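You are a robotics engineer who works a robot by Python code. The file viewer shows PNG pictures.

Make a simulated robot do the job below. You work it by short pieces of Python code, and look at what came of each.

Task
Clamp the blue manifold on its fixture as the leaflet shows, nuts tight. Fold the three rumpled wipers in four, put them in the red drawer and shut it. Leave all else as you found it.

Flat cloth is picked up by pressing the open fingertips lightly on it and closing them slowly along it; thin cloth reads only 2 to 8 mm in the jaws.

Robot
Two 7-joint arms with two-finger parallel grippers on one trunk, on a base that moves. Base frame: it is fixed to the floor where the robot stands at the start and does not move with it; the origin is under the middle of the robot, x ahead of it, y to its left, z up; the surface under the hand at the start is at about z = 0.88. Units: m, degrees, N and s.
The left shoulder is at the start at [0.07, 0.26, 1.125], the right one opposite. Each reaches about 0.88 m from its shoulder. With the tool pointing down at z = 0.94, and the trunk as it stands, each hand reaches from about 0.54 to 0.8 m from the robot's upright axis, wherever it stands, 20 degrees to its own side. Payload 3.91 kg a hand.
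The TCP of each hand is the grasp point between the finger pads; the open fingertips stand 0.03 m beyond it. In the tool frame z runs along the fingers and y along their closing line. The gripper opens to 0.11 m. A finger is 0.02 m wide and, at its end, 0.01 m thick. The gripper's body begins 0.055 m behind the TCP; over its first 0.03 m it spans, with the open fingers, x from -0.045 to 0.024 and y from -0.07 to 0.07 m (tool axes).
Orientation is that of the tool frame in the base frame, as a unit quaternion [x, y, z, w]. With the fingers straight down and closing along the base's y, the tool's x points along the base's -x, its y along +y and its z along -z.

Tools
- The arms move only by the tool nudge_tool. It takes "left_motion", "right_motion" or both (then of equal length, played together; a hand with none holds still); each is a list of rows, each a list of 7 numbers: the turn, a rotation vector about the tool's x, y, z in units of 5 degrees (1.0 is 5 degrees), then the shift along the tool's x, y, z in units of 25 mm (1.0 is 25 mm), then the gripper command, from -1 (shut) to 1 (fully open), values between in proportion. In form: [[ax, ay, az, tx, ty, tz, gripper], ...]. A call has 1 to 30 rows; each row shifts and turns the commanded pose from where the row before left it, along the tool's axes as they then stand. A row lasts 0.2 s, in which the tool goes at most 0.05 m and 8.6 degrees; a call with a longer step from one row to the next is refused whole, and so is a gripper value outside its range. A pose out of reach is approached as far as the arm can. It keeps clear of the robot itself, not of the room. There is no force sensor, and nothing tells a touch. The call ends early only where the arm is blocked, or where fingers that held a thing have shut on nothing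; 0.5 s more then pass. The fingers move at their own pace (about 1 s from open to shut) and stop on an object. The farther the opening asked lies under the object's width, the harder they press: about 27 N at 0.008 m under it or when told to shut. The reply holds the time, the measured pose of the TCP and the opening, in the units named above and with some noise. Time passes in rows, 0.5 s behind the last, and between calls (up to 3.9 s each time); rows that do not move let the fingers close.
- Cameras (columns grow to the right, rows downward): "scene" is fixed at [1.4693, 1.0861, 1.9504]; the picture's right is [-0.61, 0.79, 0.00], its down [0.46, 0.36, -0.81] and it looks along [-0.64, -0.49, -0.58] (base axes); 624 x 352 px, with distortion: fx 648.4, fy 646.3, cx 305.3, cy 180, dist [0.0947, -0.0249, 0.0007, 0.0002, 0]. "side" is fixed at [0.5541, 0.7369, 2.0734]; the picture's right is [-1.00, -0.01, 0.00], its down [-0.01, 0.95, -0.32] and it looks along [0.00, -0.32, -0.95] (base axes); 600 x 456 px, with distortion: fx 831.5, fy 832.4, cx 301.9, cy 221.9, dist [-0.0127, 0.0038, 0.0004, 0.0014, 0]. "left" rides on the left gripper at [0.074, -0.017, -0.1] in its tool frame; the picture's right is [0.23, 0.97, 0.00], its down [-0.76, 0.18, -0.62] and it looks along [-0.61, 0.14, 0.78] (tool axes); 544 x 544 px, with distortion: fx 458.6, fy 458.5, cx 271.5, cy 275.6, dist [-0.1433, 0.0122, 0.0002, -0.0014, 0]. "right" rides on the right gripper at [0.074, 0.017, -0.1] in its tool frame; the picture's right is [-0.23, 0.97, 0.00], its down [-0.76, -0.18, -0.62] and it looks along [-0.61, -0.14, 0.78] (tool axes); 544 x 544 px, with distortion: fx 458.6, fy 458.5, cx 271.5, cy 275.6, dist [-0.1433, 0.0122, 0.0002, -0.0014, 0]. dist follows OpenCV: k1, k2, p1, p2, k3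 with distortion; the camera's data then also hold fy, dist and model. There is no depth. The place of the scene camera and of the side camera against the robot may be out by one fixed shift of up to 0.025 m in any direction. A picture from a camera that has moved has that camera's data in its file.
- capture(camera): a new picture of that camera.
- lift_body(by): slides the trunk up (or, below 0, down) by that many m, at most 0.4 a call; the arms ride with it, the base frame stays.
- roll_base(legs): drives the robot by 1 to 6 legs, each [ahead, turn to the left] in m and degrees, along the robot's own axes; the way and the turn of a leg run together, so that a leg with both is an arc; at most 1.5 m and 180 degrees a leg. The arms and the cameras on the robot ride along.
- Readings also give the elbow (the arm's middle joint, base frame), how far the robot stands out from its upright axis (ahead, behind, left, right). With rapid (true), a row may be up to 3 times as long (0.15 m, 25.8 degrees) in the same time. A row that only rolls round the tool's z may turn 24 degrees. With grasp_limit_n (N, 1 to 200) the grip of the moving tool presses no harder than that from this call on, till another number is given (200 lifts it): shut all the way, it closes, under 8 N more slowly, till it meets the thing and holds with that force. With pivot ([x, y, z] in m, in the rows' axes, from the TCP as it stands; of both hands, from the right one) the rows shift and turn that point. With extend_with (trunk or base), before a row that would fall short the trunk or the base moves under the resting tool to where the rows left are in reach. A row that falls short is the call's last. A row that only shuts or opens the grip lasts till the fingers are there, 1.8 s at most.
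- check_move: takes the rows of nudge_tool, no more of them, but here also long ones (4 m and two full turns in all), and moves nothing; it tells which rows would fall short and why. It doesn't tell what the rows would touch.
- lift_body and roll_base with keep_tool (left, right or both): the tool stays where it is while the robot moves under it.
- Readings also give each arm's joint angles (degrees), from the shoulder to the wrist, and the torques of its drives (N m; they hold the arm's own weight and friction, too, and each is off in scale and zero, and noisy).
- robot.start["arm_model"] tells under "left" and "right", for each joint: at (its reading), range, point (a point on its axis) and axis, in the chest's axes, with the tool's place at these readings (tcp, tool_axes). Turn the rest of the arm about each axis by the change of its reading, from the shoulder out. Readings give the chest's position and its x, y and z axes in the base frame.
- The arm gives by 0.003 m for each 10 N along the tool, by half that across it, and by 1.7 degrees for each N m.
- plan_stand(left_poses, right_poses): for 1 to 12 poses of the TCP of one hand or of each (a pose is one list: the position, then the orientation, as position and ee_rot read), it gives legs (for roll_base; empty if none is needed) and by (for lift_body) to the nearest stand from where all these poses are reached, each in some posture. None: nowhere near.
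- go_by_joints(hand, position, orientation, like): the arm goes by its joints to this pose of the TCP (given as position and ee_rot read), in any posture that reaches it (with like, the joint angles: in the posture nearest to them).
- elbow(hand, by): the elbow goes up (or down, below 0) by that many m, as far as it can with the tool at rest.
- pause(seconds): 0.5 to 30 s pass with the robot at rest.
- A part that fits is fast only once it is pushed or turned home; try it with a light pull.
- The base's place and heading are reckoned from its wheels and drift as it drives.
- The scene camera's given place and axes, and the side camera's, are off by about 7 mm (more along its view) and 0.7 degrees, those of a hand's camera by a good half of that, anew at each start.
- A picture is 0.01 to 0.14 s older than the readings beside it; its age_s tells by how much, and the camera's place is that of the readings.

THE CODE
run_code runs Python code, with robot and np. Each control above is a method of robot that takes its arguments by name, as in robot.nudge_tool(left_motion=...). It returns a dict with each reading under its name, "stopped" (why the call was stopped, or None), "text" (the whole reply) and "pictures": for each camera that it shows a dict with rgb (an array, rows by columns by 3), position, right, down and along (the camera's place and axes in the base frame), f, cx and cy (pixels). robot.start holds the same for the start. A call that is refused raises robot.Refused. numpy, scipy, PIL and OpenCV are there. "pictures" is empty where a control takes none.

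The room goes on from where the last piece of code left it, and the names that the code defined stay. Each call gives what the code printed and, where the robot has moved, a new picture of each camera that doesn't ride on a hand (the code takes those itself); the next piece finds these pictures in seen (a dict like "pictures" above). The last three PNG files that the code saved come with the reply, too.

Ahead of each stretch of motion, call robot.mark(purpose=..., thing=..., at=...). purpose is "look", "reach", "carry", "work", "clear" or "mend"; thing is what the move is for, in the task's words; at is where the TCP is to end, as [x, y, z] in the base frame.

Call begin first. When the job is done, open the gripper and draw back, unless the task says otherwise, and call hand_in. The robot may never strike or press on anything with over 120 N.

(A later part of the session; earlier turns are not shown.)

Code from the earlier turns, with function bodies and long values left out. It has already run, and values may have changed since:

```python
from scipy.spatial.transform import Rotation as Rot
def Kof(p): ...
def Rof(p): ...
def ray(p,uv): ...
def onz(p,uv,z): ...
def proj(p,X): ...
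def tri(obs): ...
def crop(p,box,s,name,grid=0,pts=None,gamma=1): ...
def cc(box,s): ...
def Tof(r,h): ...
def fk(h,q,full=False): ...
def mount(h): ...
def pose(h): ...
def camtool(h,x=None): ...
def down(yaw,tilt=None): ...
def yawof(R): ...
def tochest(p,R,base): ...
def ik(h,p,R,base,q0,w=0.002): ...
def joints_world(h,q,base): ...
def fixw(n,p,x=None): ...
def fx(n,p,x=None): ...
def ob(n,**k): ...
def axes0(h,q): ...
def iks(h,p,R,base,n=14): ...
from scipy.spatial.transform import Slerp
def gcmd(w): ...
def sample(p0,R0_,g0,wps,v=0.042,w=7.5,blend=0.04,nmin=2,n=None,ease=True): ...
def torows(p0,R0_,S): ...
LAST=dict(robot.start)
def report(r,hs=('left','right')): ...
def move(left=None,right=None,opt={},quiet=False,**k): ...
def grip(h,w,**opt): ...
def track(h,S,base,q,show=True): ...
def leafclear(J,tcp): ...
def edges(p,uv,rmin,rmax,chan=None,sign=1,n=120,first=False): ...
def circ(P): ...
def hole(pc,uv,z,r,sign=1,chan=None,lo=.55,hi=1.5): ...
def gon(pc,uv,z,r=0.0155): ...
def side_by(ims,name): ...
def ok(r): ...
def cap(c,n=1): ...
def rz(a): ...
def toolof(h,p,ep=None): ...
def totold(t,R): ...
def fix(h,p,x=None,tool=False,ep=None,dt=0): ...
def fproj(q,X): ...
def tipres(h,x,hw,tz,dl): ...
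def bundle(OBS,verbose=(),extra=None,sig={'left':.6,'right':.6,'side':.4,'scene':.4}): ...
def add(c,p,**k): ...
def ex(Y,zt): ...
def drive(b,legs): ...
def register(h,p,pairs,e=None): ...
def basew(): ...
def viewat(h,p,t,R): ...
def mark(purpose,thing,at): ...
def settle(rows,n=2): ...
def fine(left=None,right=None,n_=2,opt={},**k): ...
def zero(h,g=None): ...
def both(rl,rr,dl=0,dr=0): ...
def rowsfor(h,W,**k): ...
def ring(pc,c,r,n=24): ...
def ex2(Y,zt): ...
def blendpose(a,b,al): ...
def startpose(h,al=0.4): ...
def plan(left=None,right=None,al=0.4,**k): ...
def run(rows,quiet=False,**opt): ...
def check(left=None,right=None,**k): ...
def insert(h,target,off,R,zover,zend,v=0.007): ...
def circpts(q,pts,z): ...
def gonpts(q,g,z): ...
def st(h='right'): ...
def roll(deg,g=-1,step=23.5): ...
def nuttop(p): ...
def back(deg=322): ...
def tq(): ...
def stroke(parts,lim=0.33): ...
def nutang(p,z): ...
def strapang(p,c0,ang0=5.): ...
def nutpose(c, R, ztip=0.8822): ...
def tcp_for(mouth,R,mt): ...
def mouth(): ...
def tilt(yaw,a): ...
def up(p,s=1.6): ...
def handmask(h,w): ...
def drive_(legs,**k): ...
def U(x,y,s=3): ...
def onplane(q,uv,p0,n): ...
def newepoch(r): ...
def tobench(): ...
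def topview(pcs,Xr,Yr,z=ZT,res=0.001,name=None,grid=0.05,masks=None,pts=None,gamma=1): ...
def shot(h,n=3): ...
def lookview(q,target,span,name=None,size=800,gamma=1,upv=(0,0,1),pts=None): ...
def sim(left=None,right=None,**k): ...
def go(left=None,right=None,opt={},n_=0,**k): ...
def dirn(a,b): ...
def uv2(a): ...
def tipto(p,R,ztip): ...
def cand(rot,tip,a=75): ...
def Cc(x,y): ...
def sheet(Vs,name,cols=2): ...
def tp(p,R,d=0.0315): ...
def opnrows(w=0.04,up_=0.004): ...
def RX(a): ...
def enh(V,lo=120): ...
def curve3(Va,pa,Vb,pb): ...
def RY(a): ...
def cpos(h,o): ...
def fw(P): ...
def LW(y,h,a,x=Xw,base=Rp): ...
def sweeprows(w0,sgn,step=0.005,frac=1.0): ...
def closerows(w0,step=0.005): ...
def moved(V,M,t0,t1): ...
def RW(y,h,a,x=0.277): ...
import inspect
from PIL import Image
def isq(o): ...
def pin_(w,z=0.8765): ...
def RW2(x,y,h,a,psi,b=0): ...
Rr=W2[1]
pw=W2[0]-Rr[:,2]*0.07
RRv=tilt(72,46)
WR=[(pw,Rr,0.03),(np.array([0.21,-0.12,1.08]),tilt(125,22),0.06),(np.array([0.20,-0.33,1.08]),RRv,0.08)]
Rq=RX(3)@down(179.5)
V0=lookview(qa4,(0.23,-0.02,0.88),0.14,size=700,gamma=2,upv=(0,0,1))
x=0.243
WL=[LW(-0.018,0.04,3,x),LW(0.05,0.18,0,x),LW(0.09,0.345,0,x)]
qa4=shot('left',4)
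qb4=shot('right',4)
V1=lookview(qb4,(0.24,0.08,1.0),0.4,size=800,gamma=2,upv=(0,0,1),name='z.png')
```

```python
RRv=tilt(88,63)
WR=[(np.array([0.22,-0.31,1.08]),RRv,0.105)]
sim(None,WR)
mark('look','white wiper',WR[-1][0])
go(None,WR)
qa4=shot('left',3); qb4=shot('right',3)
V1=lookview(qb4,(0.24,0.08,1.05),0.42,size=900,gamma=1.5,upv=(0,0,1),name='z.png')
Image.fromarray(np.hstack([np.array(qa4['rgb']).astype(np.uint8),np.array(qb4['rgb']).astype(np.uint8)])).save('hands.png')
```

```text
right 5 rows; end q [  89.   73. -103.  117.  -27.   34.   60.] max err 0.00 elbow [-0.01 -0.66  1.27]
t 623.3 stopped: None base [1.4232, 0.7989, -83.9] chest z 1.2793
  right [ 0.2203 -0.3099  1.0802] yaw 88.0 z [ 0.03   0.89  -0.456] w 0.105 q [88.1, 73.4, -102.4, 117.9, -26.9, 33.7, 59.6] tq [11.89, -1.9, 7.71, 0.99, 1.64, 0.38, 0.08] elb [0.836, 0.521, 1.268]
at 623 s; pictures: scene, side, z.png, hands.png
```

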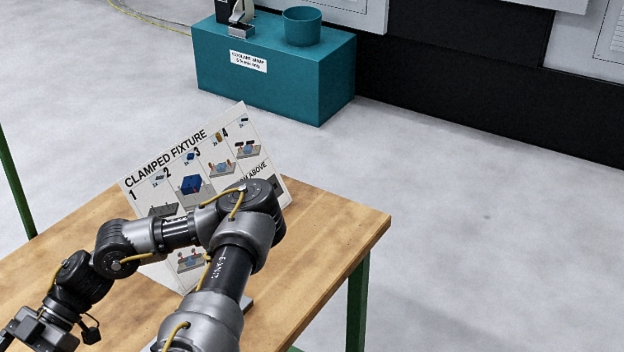

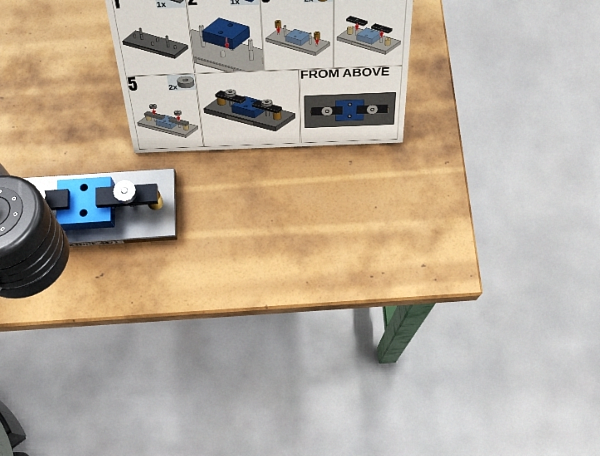

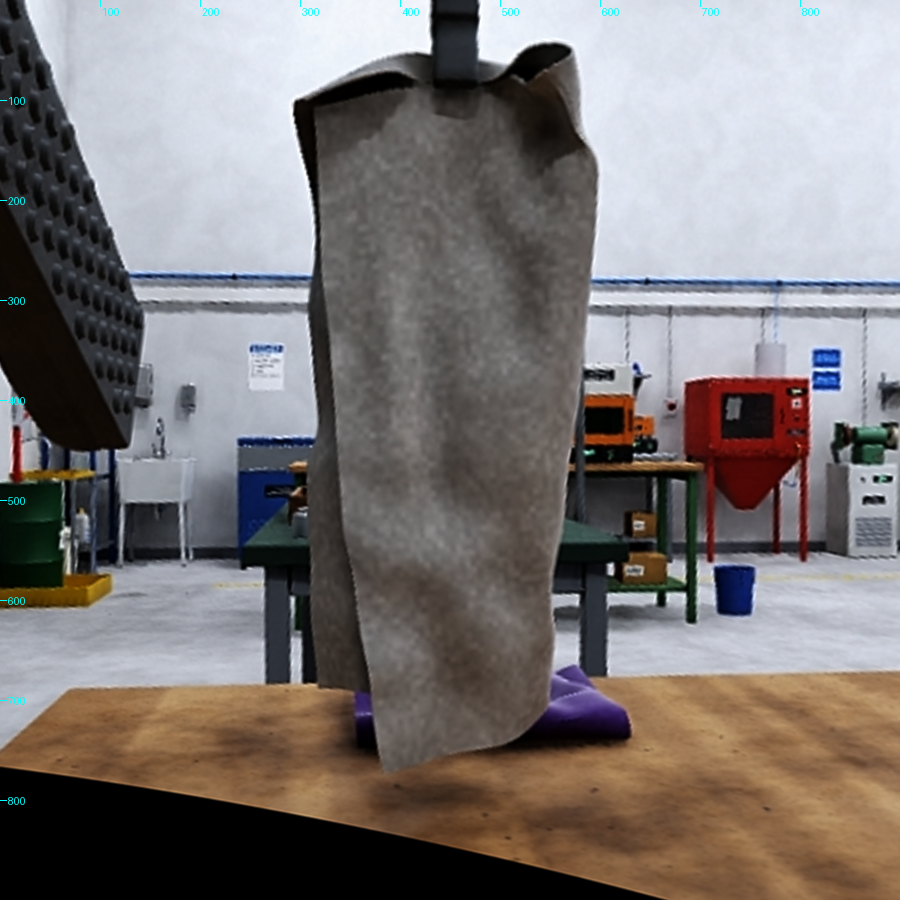

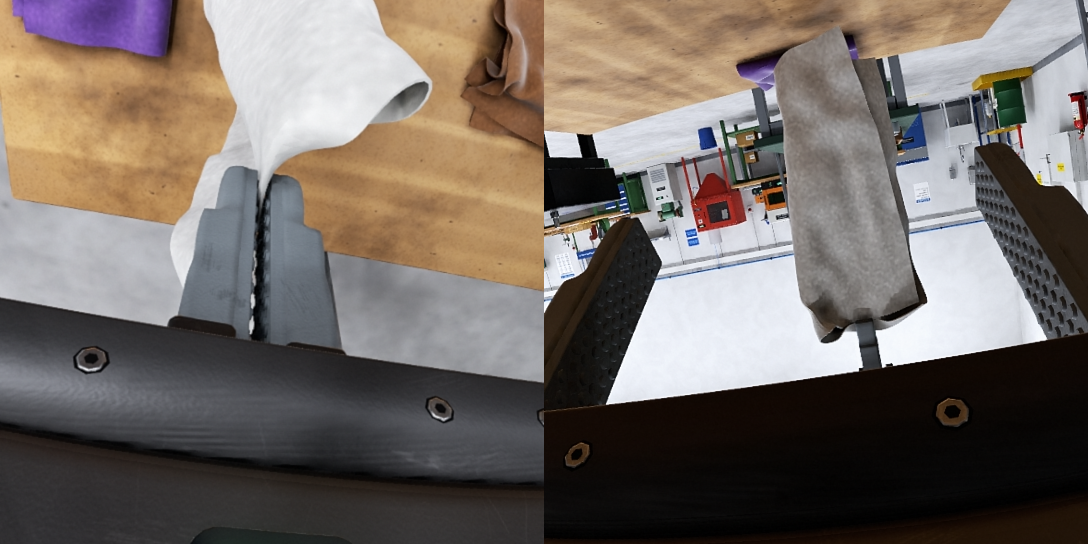

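```python
x=0.243
WL=[LW(0.155,0.347,0,x)]
mark('work','white wiper',LW(-0.075,0.15,0,x)[0])
WL2=[LW(0.135,0.328,0,x),LW(0.055,0.283,0,x),LW(-0.078,0.152,0,x)]
sim(WL+WL2,None)
go(WL,None,n=5)
go(WL2,None,v=0.02,blend=0.02)
qa4=shot('left',4); qb4=shot('right',4)
V1=lookview(qb4,(0.24,-0.03,0.95),0.35,size=800,gamma=1.5,upv=(0,0,1),name='z.png')
Image.fromarray(np.hstack([np.array(qa4['rgb']).astype(np.uint8),np.array(qb4['rgb']).astype(np.uint8)])).save('hands.png')
topview([qa4],(0.08,0.36),(-0.16,0.16),z=0.880,res=0.0004,name='wl.png',grid=0.02,gamma=3)
```

```text
left 11 rows; end q [ 115.   -6. -115.   97.  -59.   21.   13.] max err 0.00 elbow [0.19 0.14 1.42]
t 624.7 stopped: None base [1.4232, 0.7988, -83.9] chest z 1.2793
  left [0.243  0.1552 1.2559] yaw 179.6 z [-0.001  0.001 -1.   ] w 0.0026 q [140.5, 26.3, -117.5, 111.2, -71.6, 40.6, -10.5] tq [14.47, -3.23, 4.43, -6.03, -0.18, -0.13, -0.15] elb [1.858, 0.535, 1.541]
t 630.2 stopped: None base [1.4232, 0.7988, -83.9] chest z 1.2791
  left [ 0.2417 -0.0784  1.0613] yaw 179.6 z [-0.001 -0.001 -1.   ] w 0.0026 q [114.6, -6.2, -114.4, 98.2, -59.7, 20.7, 13.7] tq [18.68, 3.65, 5.04, -3.49, 0.01, -0.15, -0.1] elb [1.659, 0.403, 1.423]
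at 630 s; pictures: scene, side, z.png, hands.png, wl.png
```

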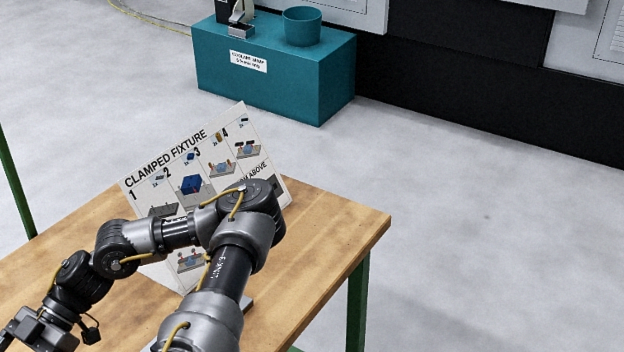

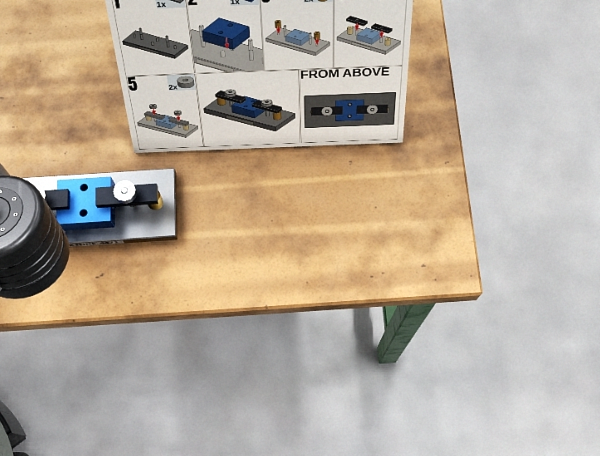

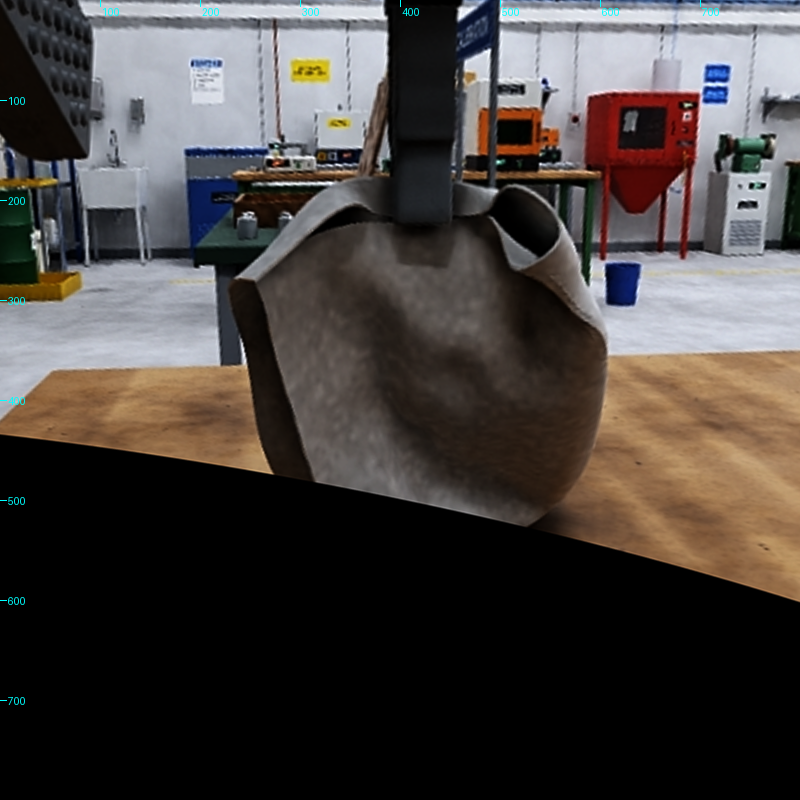

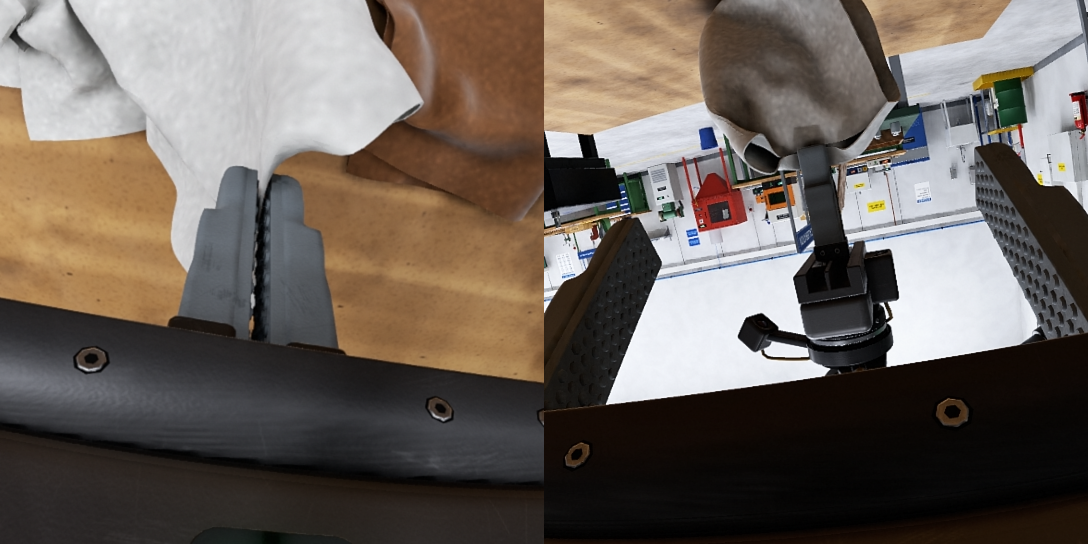

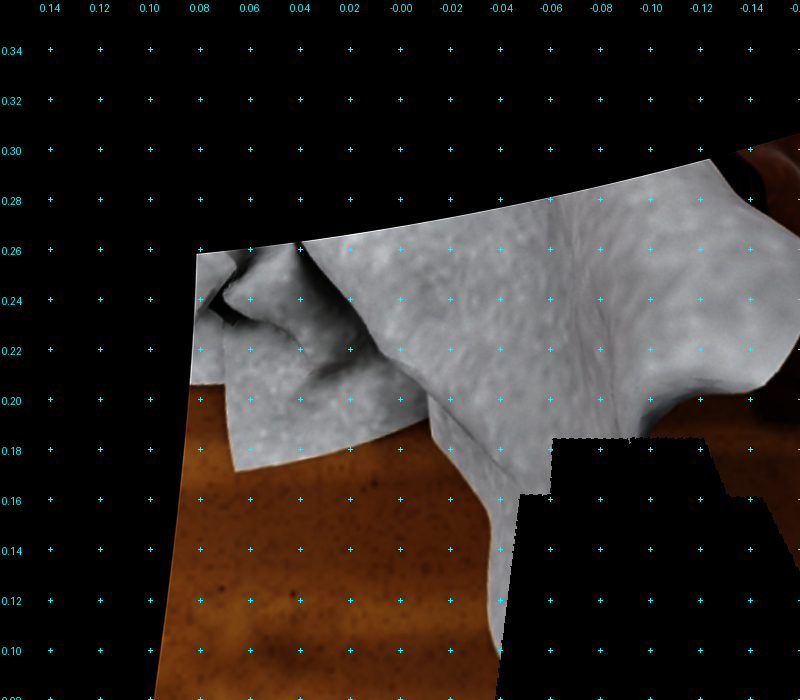

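```python
W=RW2(0.243,-0.078,0.152,16,0,-22)
sim([W],None)
mark('look','white wiper',W[0])
go([W],None)
qa5=shot('left',6); qb5=shot('right',4)
Image.fromarray(np.hstack([np.array(qa5['rgb']).astype(np.uint8),np.array(qb5['rgb']).astype(np.uint8)])).save('hands.png')
topview([qa5],(0.10,0.38),(-0.14,0.20),z=0.880,res=0.0004,name='wl.png',grid=0.02,gamma=2.5)
```

```text
left 6 rows; end q [ 118.  -23. -117.  100.  -74.    9.   29.] max err 0.00 elbow [0.15 0.04 1.43]
t 632.7 stopped: None base [1.4232, 0.7988, -83.9] chest z 1.2792
  left [ 0.231  -0.0875  1.058 ] yaw 179.2 z [ 0.364  0.278 -0.889] w 0.0026 q [116.2, -22.2, -113.8, 99.9, -78.1, 7.6, 29.2] tq [15.98, 5.47, 3.48, -3.32, -1.08, -0.36, -0.1] elb [1.555, 0.426, 1.418]
at 633 s; pictures: scene, side, hands.png, wl.png
```

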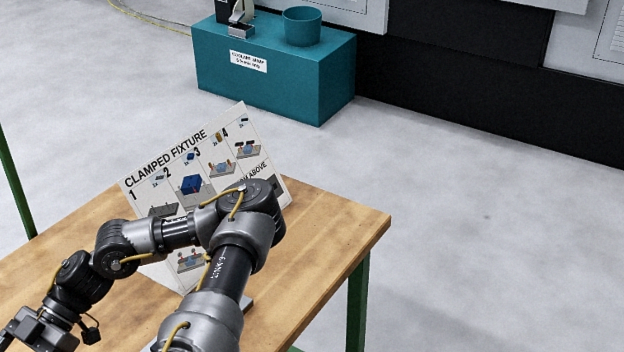

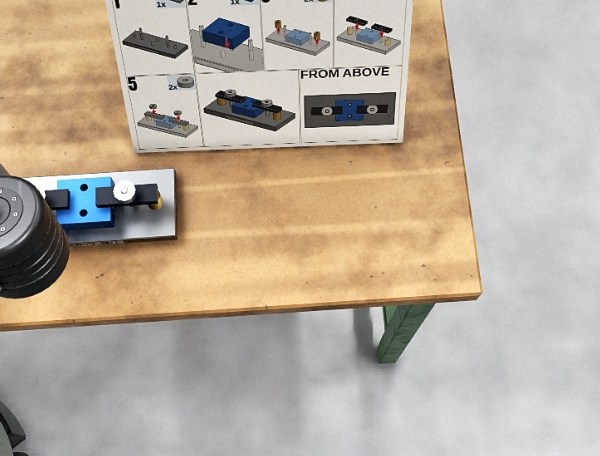

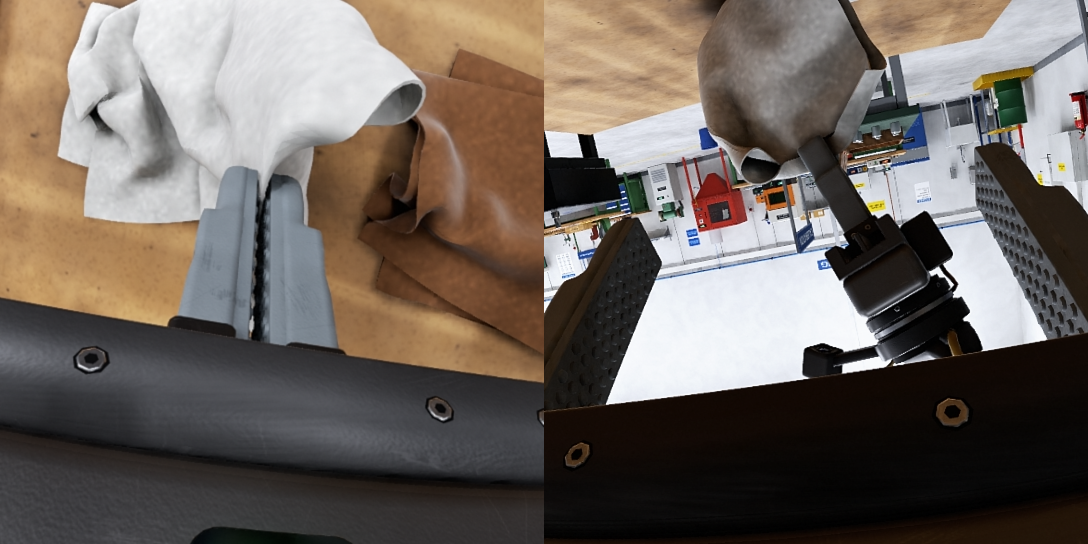

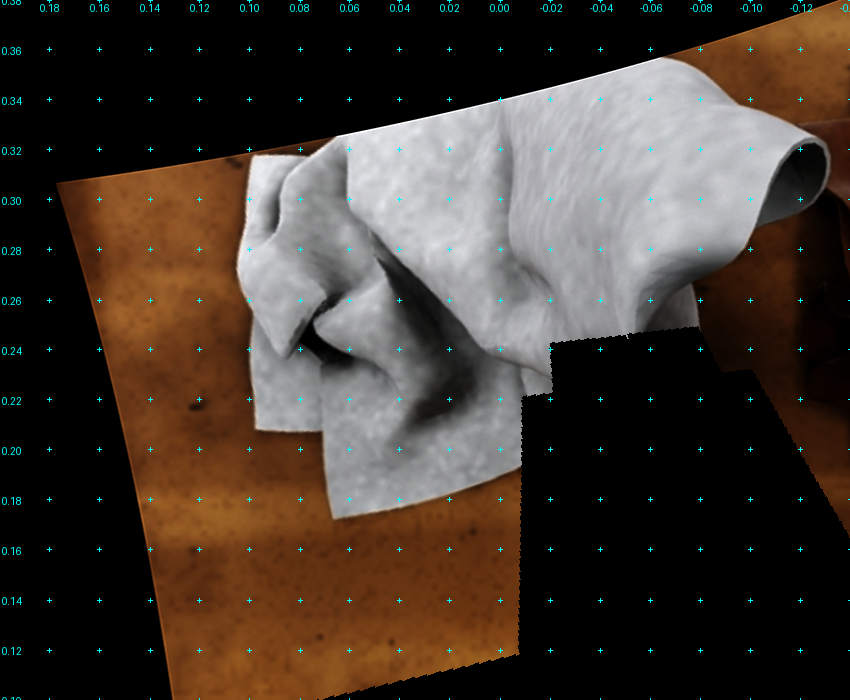

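```python
np.set_printoptions(suppress=True,precision=4)
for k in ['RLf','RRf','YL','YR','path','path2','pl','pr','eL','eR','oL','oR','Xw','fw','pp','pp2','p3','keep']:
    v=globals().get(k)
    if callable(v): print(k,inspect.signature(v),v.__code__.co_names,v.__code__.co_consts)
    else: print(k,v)
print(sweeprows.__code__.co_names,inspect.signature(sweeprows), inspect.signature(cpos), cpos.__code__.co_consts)
print(np.round(opnrows(),3))
```

```text
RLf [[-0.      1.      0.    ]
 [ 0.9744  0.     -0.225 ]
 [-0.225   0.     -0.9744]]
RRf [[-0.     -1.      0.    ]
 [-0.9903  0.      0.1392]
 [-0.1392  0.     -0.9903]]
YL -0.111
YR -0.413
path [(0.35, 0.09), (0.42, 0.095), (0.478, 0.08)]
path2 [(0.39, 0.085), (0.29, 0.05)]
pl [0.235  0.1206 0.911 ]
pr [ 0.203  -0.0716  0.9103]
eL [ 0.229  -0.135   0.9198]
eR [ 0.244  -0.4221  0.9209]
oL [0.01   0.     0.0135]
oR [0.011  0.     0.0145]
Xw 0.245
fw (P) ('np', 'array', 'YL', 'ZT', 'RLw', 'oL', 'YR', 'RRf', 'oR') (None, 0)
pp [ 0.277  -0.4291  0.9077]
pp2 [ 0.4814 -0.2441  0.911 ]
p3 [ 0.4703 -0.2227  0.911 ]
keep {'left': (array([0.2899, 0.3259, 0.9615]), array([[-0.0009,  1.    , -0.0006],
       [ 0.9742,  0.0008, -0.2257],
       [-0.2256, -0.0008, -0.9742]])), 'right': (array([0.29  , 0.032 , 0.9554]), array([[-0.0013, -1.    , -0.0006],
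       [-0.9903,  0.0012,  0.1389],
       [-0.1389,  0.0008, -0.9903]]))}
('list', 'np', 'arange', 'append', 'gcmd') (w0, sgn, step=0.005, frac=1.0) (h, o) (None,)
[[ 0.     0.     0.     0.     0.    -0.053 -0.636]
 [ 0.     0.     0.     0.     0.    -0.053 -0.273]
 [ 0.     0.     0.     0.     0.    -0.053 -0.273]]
at 633 s; pictures: none, as the robot has not moved
```

```python
W1=RW2(0.24,-0.05,0.085,4,0,-8); W2=RW2(0.238,-0.04,0.055,0,0,-5)
mark('carry','white wiper',W2[0])
go([W1,W2],None,v=0.025,blend=0.015)
mark('clear','white wiper',[0.2,0.12,1.08])
run({'left':[[0,0,0,0,0,0,gcmd(0.025)]]})
# posture study for the drawer pull (no motion)
def ikpath(h,poses,base,q0):
    out=[];q=np.array(q0,float)
    for p,R in poses:
        r=ik(h,p,R,base,q); out.append(r); q=r[0]
    return out
r=ik('left',*pose('left'),basew(),LAST['left_joint angles']); print(r)
```

```text
t 634.9 stopped: None base [1.4232, 0.7988, -83.9] chest z 1.279
  left [ 0.2345 -0.0398  0.9627] yaw 179.5 z [ 0.09   0.002 -0.996] w 0.0026 q [102.7, -2.9, -118.8, 104.7, -59.9, 0.4, 14.7] tq [18.56, 0.92, 4.99, -1.69, -0.01, -0.27, -0.19] elb [1.684, 0.379, 1.347]
t 636.5 stopped: None base [1.4232, 0.7988, -83.9] chest z 1.279
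  left [ 0.2348 -0.04    0.9627] yaw 179.5 z [ 0.09   0.003 -0.996] w 0.0246 q [102.7, -3.0, -118.8, 104.6, -60.0, 0.4, 14.7] tq [18.39, 1.22, 4.93, -1.88, -0.12, -0.21, -0.13] elb [1.683, 0.379, 1.348]
(array([ 102.6299,   -3.0489, -118.958 ,  103.6445,  -59.9007,    0.6756,   14.0827]), np.float64(1.9422757780324256e-05))
at 637 s; pictures: scene, side
```

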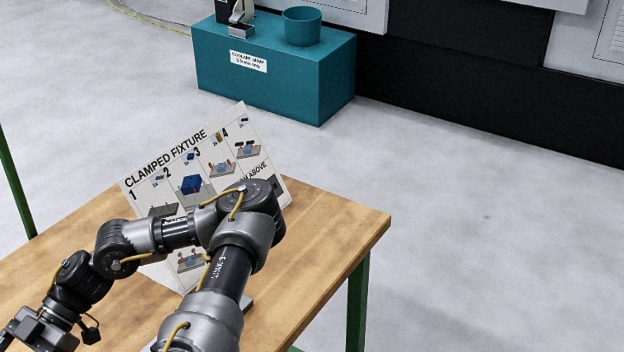

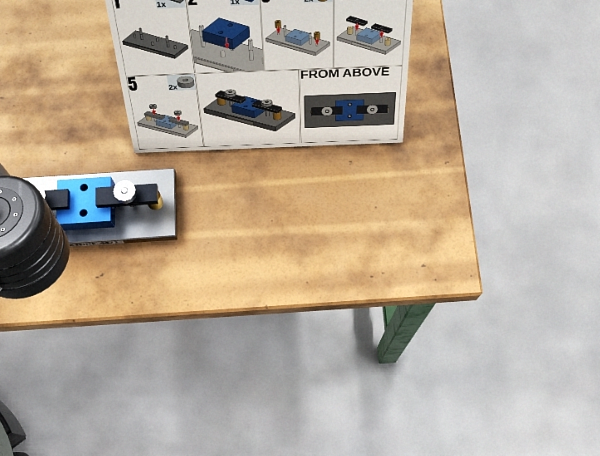

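```python
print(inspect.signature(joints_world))
q0=np.array(LAST['left_joint angles'],float)
rngL=np.array(robot.start['arm_model']['left']['range'])
def marg(q,h='left'):
    r=np.array(robot.start['arm_model'][h]['range']); return np.min(np.minimum(q-r[:,0],r[:,1]-q))
for xb in [-0.44,-0.50,-0.56]:
  for th,ph in [(55,0),(55,25),(55,45),(75,45),(90,50)]:
    base=(xb,-0.054,0.3,1.279)
    R=RY(-th)@tilt(-90,ph)
    q=q0.copy(); ok_=True
    # approach
    p0=np.array([0.2+xb+0.22,0.1,1.05]); R0_=down(-140)
    sl=Slerp([0,1],Rot.from_matrix([R0_,R]))
    pg=np.array([-0.015,0.06,0.737])-0.017*R[:,2]
    for s in np.linspace(0,1,8):
        q,e=ik('left',p0*(1-s)+(pg-0.08*R[:,2])*s,sl(s).as_matrix(),base,q)
    res=[]
    for d in [0,0.07,0.14,0.2,0.26]:
        q,e=ik('left',pg-[d,0,0],R,base,q); res.append((d,round(float(e),2),round(marg(q))))
    print(xb,th,ph,res,np.round(q))
```

```text
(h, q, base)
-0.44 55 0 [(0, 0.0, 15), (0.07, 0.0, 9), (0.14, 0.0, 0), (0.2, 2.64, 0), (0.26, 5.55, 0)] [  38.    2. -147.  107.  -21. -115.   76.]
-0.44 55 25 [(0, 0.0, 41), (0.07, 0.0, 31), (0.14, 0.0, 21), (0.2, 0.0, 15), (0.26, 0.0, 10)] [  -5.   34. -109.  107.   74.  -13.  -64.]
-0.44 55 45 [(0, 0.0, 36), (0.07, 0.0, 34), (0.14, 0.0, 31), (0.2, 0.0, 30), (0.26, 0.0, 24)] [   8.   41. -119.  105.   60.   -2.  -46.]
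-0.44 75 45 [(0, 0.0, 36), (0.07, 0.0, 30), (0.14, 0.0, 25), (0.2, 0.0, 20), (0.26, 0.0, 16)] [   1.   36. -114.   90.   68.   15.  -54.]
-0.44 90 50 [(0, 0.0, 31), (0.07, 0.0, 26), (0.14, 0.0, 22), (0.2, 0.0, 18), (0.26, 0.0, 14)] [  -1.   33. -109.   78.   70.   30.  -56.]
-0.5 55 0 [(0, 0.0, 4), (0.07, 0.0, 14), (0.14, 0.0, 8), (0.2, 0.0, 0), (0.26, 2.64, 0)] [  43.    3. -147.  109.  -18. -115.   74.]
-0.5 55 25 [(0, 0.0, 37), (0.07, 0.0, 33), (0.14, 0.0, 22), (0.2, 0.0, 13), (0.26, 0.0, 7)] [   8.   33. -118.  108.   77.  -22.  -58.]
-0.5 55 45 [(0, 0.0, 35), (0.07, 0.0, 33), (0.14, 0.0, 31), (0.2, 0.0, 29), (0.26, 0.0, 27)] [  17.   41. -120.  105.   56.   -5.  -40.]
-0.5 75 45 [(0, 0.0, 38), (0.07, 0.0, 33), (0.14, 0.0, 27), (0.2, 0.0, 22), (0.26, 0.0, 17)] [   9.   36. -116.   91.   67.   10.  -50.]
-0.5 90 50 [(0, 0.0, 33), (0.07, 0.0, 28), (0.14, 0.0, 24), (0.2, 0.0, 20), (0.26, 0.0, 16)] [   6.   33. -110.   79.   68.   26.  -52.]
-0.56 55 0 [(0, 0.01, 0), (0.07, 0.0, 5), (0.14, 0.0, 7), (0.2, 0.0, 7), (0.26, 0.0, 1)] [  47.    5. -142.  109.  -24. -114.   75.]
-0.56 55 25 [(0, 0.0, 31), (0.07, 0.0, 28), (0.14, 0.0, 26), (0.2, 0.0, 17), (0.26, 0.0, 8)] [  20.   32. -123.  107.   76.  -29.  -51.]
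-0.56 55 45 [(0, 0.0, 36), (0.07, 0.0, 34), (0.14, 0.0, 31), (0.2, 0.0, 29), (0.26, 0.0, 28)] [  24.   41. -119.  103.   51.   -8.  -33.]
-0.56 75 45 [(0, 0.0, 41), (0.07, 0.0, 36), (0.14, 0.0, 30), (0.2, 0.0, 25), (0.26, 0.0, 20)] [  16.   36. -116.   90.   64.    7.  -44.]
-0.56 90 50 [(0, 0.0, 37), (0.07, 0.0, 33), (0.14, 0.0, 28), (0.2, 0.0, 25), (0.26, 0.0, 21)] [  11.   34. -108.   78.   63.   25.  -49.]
at 637 s; pictures: none, as the robot has not moved
```

```python
WL=[(np.array([0.232,-0.035,1.03]),down(-175),0.03),(np.array([0.17,0.10,1.07]),tilt(-125,10),0.04)]
sim(WL,None)
go(WL,None)
mark('reach','red drawer',[-0.03,0.05,0.74])
drive_([[-0.215,0]])
qa6=shot('left',4)
RH=RY(-75)@tilt(-90,40)
pg=np.array([-0.022,0.045,0.738])
WL=[(np.array([-0.13,0.19,0.96]),RY(-40)@tilt(-95,25),0.045),(pg-0.20*RH[:,2]+[0,0,0.02],RH,0.045)]
sim(WL,None); print(WL[-1][0])
Image.fromarray(np.array(qa6['rgb']).astype(np.uint8)).save('hands.png')
```

```text
left 10 rows; end q [ 112.   29. -109.  130.  -62.   14.   66.] max err 0.00 elbow [0.17 0.37 1.4 ]
t 639.0 stopped: None base [1.4233, 0.7988, -83.9] chest z 1.2798
  left [0.1702 0.1004 1.0698] yaw -124.9 z [-0.099 -0.143 -0.985] w 0.0386 q [111.9, 29.2, -108.7, 130.9, -62.4, 13.6, 66.5] tq [16.11, -1.83, 5.25, -2.31, 0.32, -0.07, -0.07] elb [1.883, 0.448, 1.399]
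t 640.8 stopped: None base [1.4021, 1.0059, -83.7] chest z 1.2797
  left [-0.0416  0.1004  1.0683] yaw -124.8 z [-0.102 -0.143 -0.984] w 0.0386 q [111.9, 29.2, -108.7, 130.8, -62.4, 13.6, 66.4] tq [16.5, -1.81, 5.15, -2.08, 0.29, 0.14, -0.16] elb [1.8609, 0.663, 1.399]
  right [ 0.0097 -0.3096  1.0787] yaw 87.6 z [ 0.027  0.889 -0.456] w 0.105 q [88.0, 73.4, -102.5, 117.9, -26.9, 33.6, 59.6] tq [12.81, -1.42, 7.64, 1.58, 1.5, 0.51, 0.07] elb [0.814, 0.732, 1.268]
(np.float64(-0.4289095134939911), np.float64(-0.05382104413612243), np.float64(0.5235834670305621), 1.2797)
left 13 rows; end q [-32.  45. -37. 108.  12.  20. -64.] max err 5.03 elbow [-0.49  0.46  1.03]
[-0.17    0.1736  0.7977]
at 641 s; pictures: scene, side, hands.png
```

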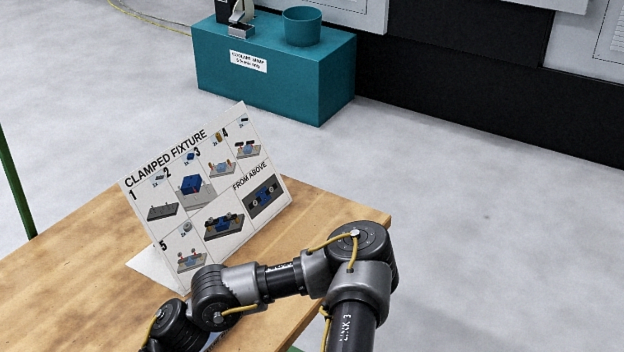

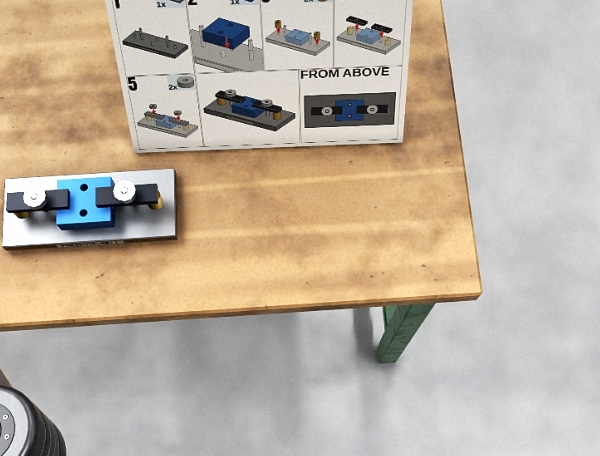

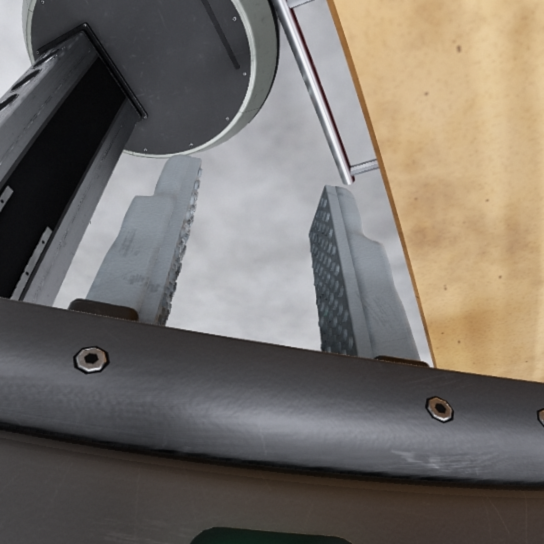

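```python
for uv in [(347,182),(315,105),(283,20),(375,163),(355,167)]:
    print(uv,onz(qa6,uv,0.737))
print('edge',onz(qa6,(385,165),0.877),onz(qa6,(340,20),0.877))
RH=RY(-62)@tilt(-90,40)
pg=np.array([-0.035,0.045,0.74])
WL=[(np.array([-0.10,0.15,0.93]),RY(-10)@tilt(-100,15),0.045),(np.array([-0.125,0.15,0.82]),RY(-38)@tilt(-90,30),0.045),(pg-0.12*RH[:,2],RH,0.045)]
sim(WL,None); print(WL[-1][0])
rows=plan(WL,None)[0]
print(robot.check_move(left_motion=[list(map(float,r)) for r in rows['left']])['text'][:600])
```

```text
(347, 182) [-0.0547 -0.1339  0.737 ]
(315, 105) [-0.059  -0.0322  0.737 ]
(283, 20) [-0.0589  0.0556  0.737 ]
(375, 163) [-0.0192 -0.1191  0.737 ]
(355, 167) [-0.041  -0.1171  0.737 ]
edge [-0.0064 -0.0225  0.877 ] [-0.0084  0.0864  0.877 ]
left 14 rows; end q [  16.   50. -101.  109.   44.   -5.  -41.] max err 0.00 elbow [-0.3   0.48  1.02]
[-0.1162  0.1221  0.7832]
every row is in reach
at 641 s; pictures: scene, side
```

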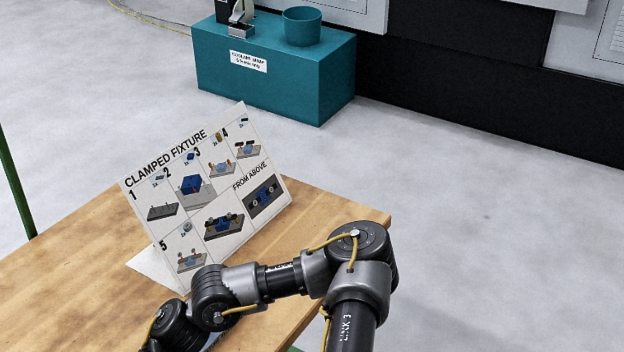

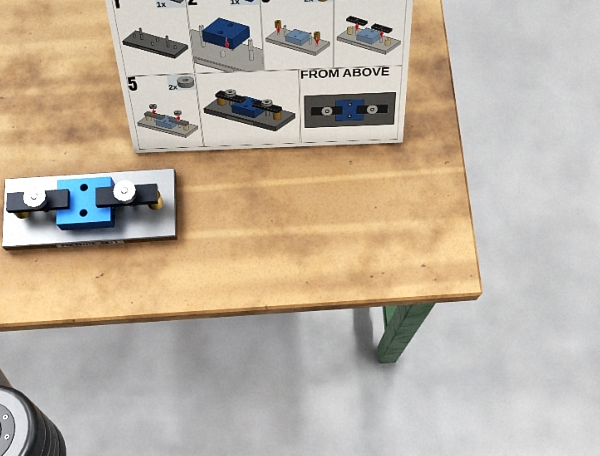

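```python
pg=np.array([-0.06,0.015,0.74])
WL=[(np.array([-0.105,0.15,0.93]),RY(-10)@tilt(-100,15),0.045),(np.array([-0.145,0.13,0.82]),RY(-38)@tilt(-90,30),0.045),(pg-0.11*RH[:,2],RH,0.045)]
sim(WL,None)
mark('reach','red drawer',pg)
go(WL,None)
qa7=shot('left',4)
Image.fromarray(np.array(qa7['rgb']).astype(np.uint8)).resize((1088,1088),Image.LANCZOS).save('hands.png')
Image.fromarray(np.array(qa6['rgb']).astype(np.uint8)).resize((1088,1088),Image.LANCZOS).save('a.png')
```

```text
left 14 rows; end q [  9.  46. -95. 110.  42.  -7. -48.] max err 0.00 elbow [-0.32  0.46  1.  ]
t 644.1 stopped: None base [1.4021, 1.0059, -83.7] chest z 1.2797
  left [-0.1369  0.0853  0.7811] yaw -126.4 z [ 0.679 -0.641 -0.359] w 0.0447 q [15.5, 45.5, -104.3, 110.0, 48.2, -8.0, -45.8] tq [3.11, 5.58, 1.02, 5.53, 0.68, 0.8, -0.11] elb [1.922, 0.926, 1.001]
at 644 s; pictures: scene, side, hands.png, a.png
```

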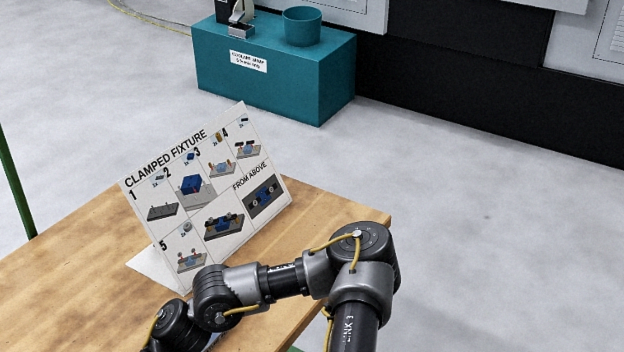

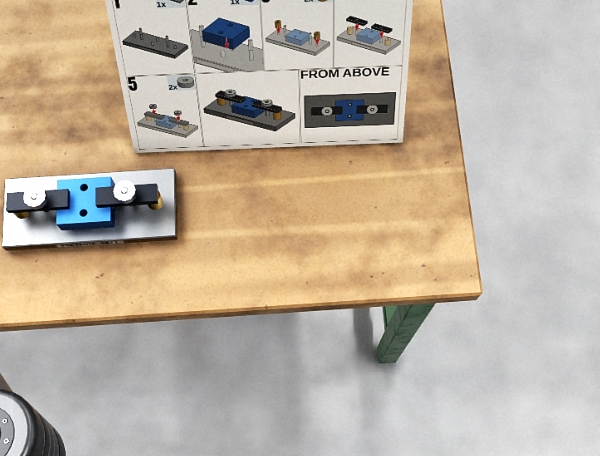

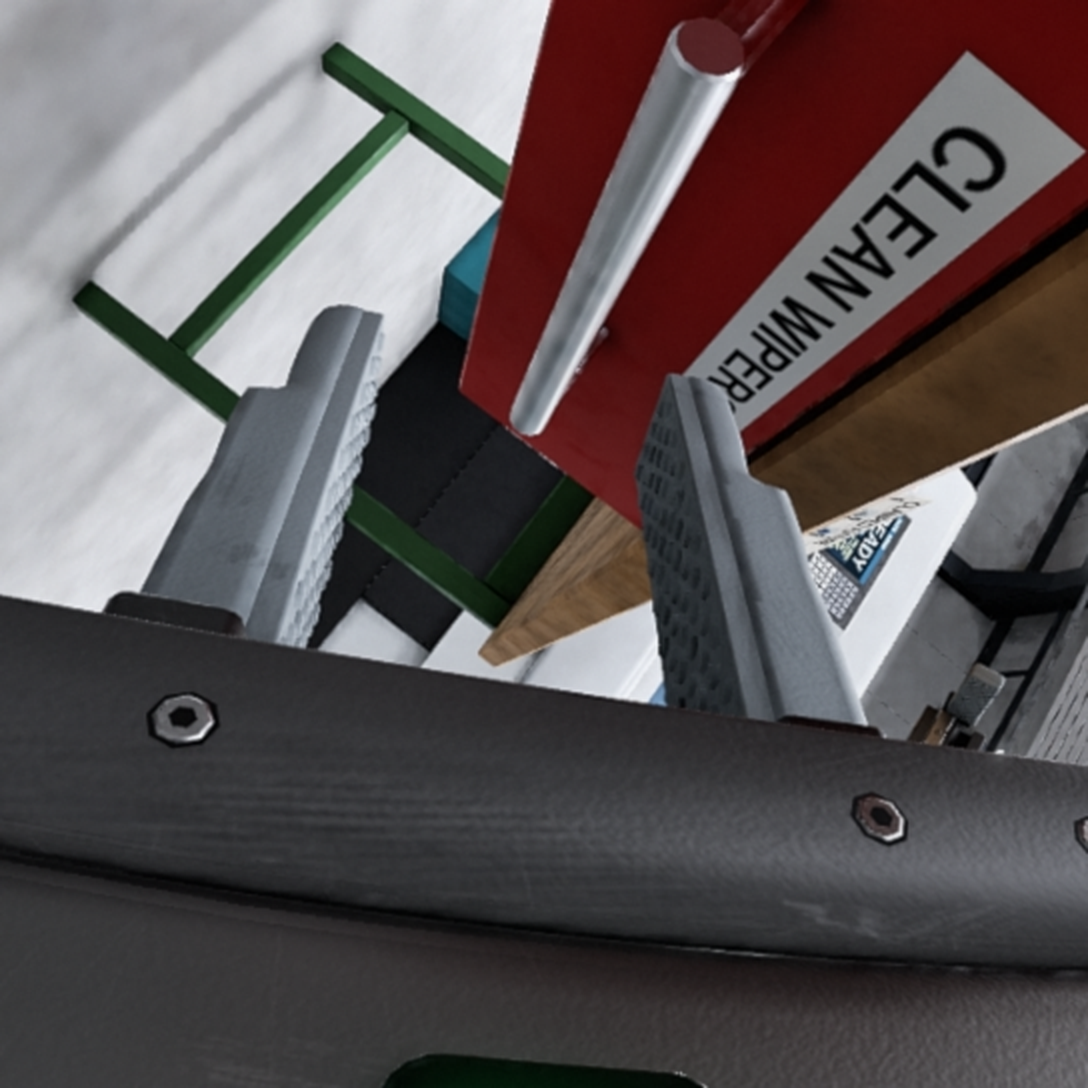

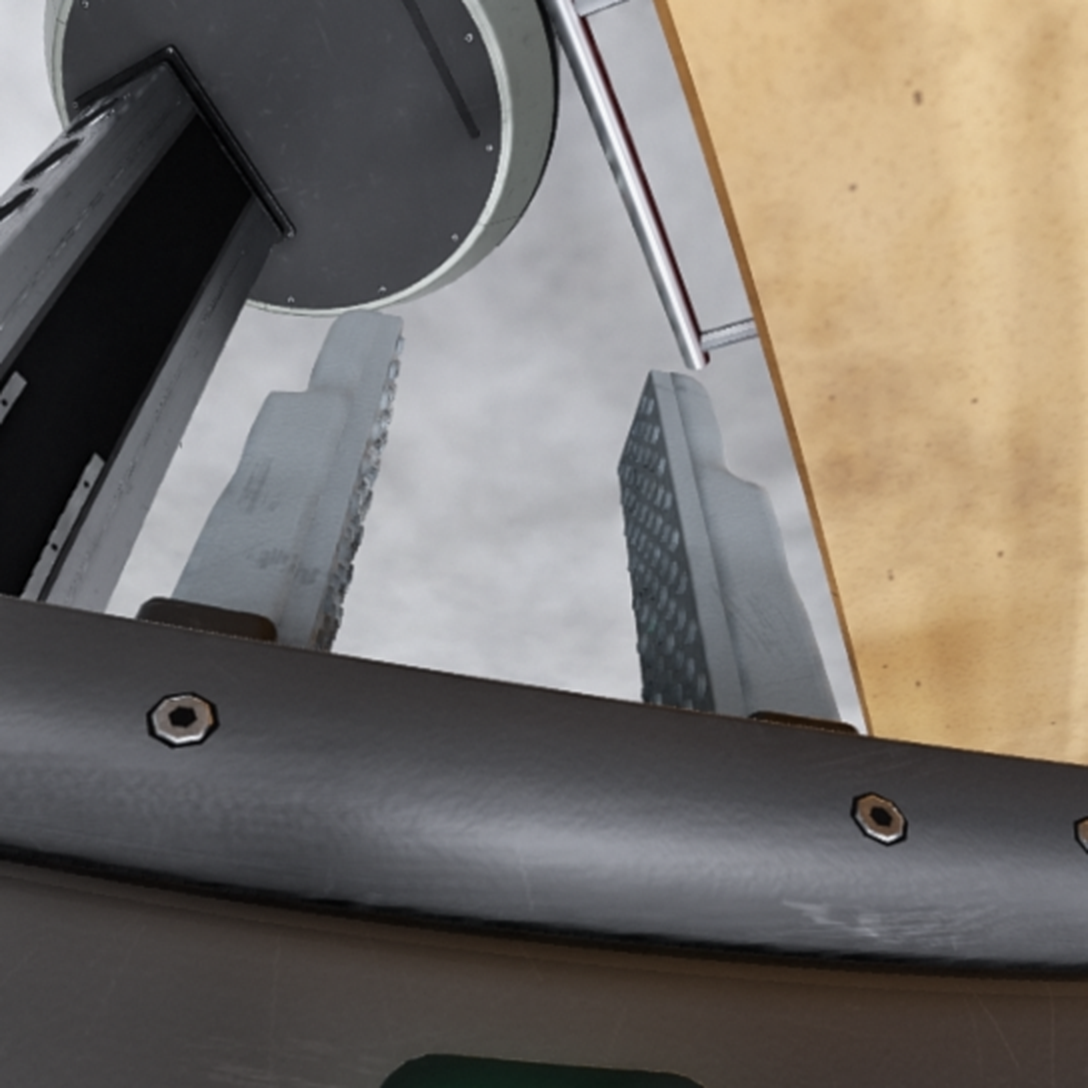

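```python
def h2_(uv): return (uv[0]/2-0.25,uv[1]/2-0.25)
e1=tri([(qa6,h2_((698,364))),(qa7,h2_((528,422)))]); print('far end',e1)
# plane through bar in the top picture
def rayv(q,uv):
    r=ray(q,uv); return r
print(ray(qa6,h2_((698,364))))
c6=np.array(qa6['position']); c7=np.array(qa7['position'])
def dirv(q,uv):
    p=onz(q,uv,np.array(q['position'])[2]-0.1); d=p-np.array(q['position']); 
    return d/np.linalg.norm(d)
n6=np.cross(dirv(qa6,h2_((698,364))),dirv(qa6,h2_((566,30)))); n6/=np.linalg.norm(n6)
def hit(q,uv,n,p0):
    d=dirv(q,uv); c=np.array(q['position']); t=np.dot(p0-c,n)/np.dot(d,n); return c+t*d
e2=hit(qa7,h2_((709,47)),n6,c6); print('near end',e2,'dia',np.linalg.norm(hit(qa7,h2_((676,40)),np.array([0,1.,0]),e2)-hit(qa7,h2_((744,56)),np.array([0,1.,0]),e2)))
print('mid',hit(qa7,h2_((615,240)),n6,c6))
# post foot on the front
pf=hit(qa7,h2_((604,333)),np.array([0,0,1.]),e1[0]); print('post foot',pf)
for nm,uv in [('bottom far corner',(461,390)),('bottom',(551,0)),('label',(968,52)),('label2',(1084,152)),('top',(1088,205))]:
    print(nm,hit(qa7,h2_(uv),np.array([1.,0,0]),np.array([-0.005,0,0])))
# column: corner edges
for z in [0.25,0.3,0.35]: print(z,onz(qa6,h2_((170,48)),z),onz(qa6,h2_((292,235)),z),onz(qa6,h2_((553,60)),z))
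```

```text
far end (array([-0.0501, -0.1168,  0.7603]), [0.0003, 0.0003])
[[-0.0995 -0.5997 -0.794 ]]
near end [-0.0549  0.0885  0.7597] dia 0.01171695357195726
mid [-0.0532  0.0219  0.7598]
post foot [ 0.0081 -0.136   0.7603]
bottom far corner [-0.005  -0.2638  0.7104]
bottom [-0.005   0.0185  0.7068]
label [-0.005   0.0797  0.7953]
label2 [-0.005   0.0795  0.8256]
top [-0.005   0.0704  0.8349]
0.25 [-0.487   0.0536  0.25  ] [-0.4854 -0.1747  0.25  ] [-0.1459 -0.1037  0.25  ]
0.3 [-0.4601  0.0607  0.3   ] [-0.4585 -0.155   0.3   ] [-0.1378 -0.088   0.3   ]
0.35 [-0.4332  0.0677  0.35  ] [-0.4317 -0.1353  0.35  ] [-0.1298 -0.0722  0.35  ]
at 644 s; pictures: none, as the robot has not moved
```

```python
bar=np.array([-0.0532,0.018,0.7598])
pg=bar-0.003*RH[:,2]
mark('reach','red drawer',pg)
go([(pg-0.04*RH[:,2],RH,0.04),(pg,RH,0.034)],None,v=0.025,blend=0.01)
st('left')
run({'left':[[0,0,0,0,0,0,-1]]})
st('left')
OUT=np.array([-1,-0.022,0]); OUT/=np.linalg.norm(OUT)
mark('work','red drawer',pg+0.2*OUT)
go([(pg+0.20*OUT,RH,0.0)],None,v=0.02,al=0)
st('left')
qa8=shot('left',4); qb8=shot('right',2)
Image.fromarray(np.hstack([np.array(qa8['rgb']).astype(np.uint8),np.array(qb8['rgb']).astype(np.uint8)])).save('hands.png')
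```

```text
t 645.8 stopped: None base [1.4021, 1.0059, -83.7] chest z 1.2791
  left [-0.057   0.0192  0.7618] yaw -126.4 z [ 0.678 -0.642 -0.357] w 0.0357 q [22.8, 34.5, -100.7, 99.4, 40.7, -13.9, -37.9] tq [7.32, 3.39, 2.54, 5.57, 0.96, 0.65, -0.12] elb [1.868, 0.867, 0.973]
  meas z 0.7618 cmd z 0.7609  xy err [-0.0018 -0.0007]  yaw lag 0.1
t 647.0 stopped: None base [1.4021, 1.0059, -83.8] chest z 1.2792
  left [-0.0562  0.0193  0.7624] yaw -126.4 z [ 0.679 -0.642 -0.356] w 0.0136 q [22.8, 34.5, -100.7, 99.5, 40.7, -13.9, -37.9] tq [5.63, 3.19, 1.49, 4.88, 0.53, 0.51, -0.14] elb [1.869, 0.866, 0.974]
  meas z 0.7624 cmd z 0.7609  xy err [-0.001  -0.0007]  yaw lag 0.1
t 649.8 stopped: None base [1.4021, 1.0059, -83.7] chest z 1.2795
  left [-0.2548  0.0179  0.7625] yaw -126.1 z [ 0.682 -0.637 -0.359] w 0.0136 q [0.9, 34.2, -107.9, 105.9, 60.0, -4.6, -60.5] tq [-4.87, -0.29, -3.47, 6.19, -1.56, 1.17, -0.13] elb [1.854, 0.993, 0.95]
  meas z 0.7625 cmd z 0.7609  xy err [0.0004 0.0023]  yaw lag 0.1
at 650 s; pictures: scene, side, hands.png
```

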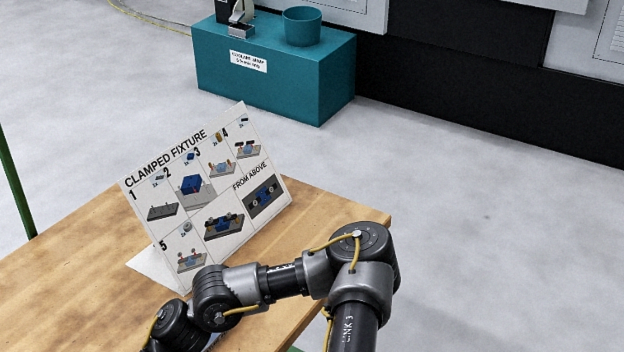

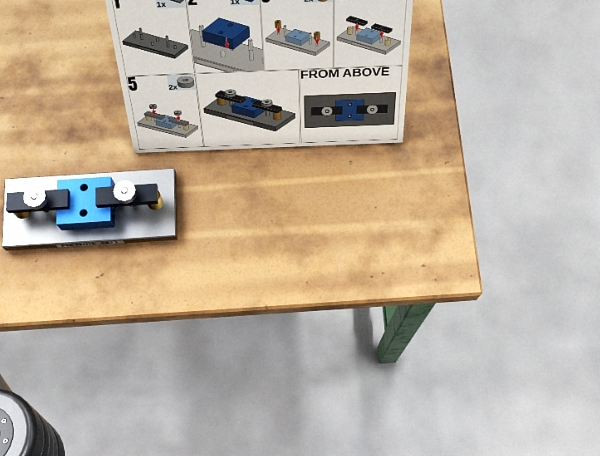

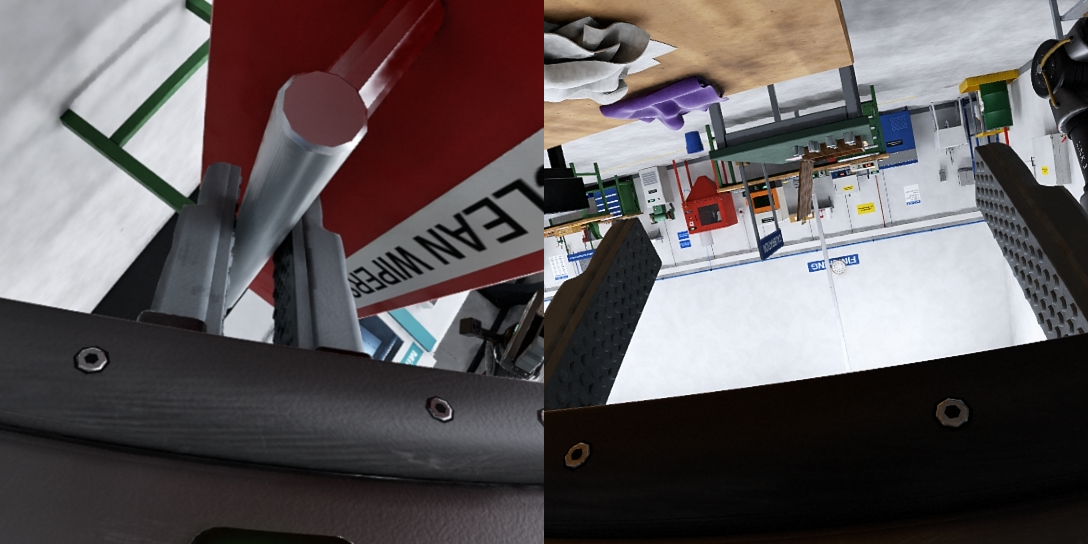

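```python
OUT=np.array([-1,-0.011,0]); OUT/=np.linalg.norm(OUT)
WR=[(np.array([0.0,-0.24,1.10]),tilt(125,25),0.08),(np.array([0.0,-0.14,1.10]),down(179.5),0.08)]
WL=[(pg+0.26*OUT,RH,0.0)]
sim(WL,WR)
mark('work','red drawer',WL[0][0])
go(WL,WR,al=0)
st('left')
qb8=shot('right',4)
Image.fromarray(np.array(qb8['rgb']).astype(np.uint8)).resize((1088,1088),Image.LANCZOS).save('hands.png')
```

```text
left 17 rows; end q [  -6.   33. -110.  103.   64.    1.  -64.] max err 0.00 elbow [-0.41  0.39  0.95]
right 17 rows; end q [ 117.   13. -108.  119.  -67.   17.   17.] max err 0.00 elbow [-0.02 -0.37  1.44]
t 653.7 stopped: None base [1.4021, 1.0059, -83.8] chest z 1.2794
  left [-0.3143  0.0175  0.7624] yaw -126.2 z [ 0.68  -0.639 -0.359] w 0.0136 q [-5.4, 33.1, -110.6, 103.7, 64.8, 0.4, -63.7] tq [-7.19, 2.61, -3.83, 5.32, -0.83, 0.58, -0.15] elb [1.843, 1.029, 0.949]
  right [ 0.     -0.1408  1.1001] yaw 179.3 z [ 0.004  0.    -1.   ] w 0.08 q [116.6, 13.3, -107.5, 119.3, -67.8, 17.1, 16.8] tq [18.93, -1.36, 6.27, -1.67, -0.04, -0.17, 0.1] elb [1.13, 0.564, 1.439]
  meas z 0.7624 cmd z 0.7609  xy err [0.0009 0.0004]  yaw lag 0.1
at 654 s; pictures: scene, side, hands.png
```

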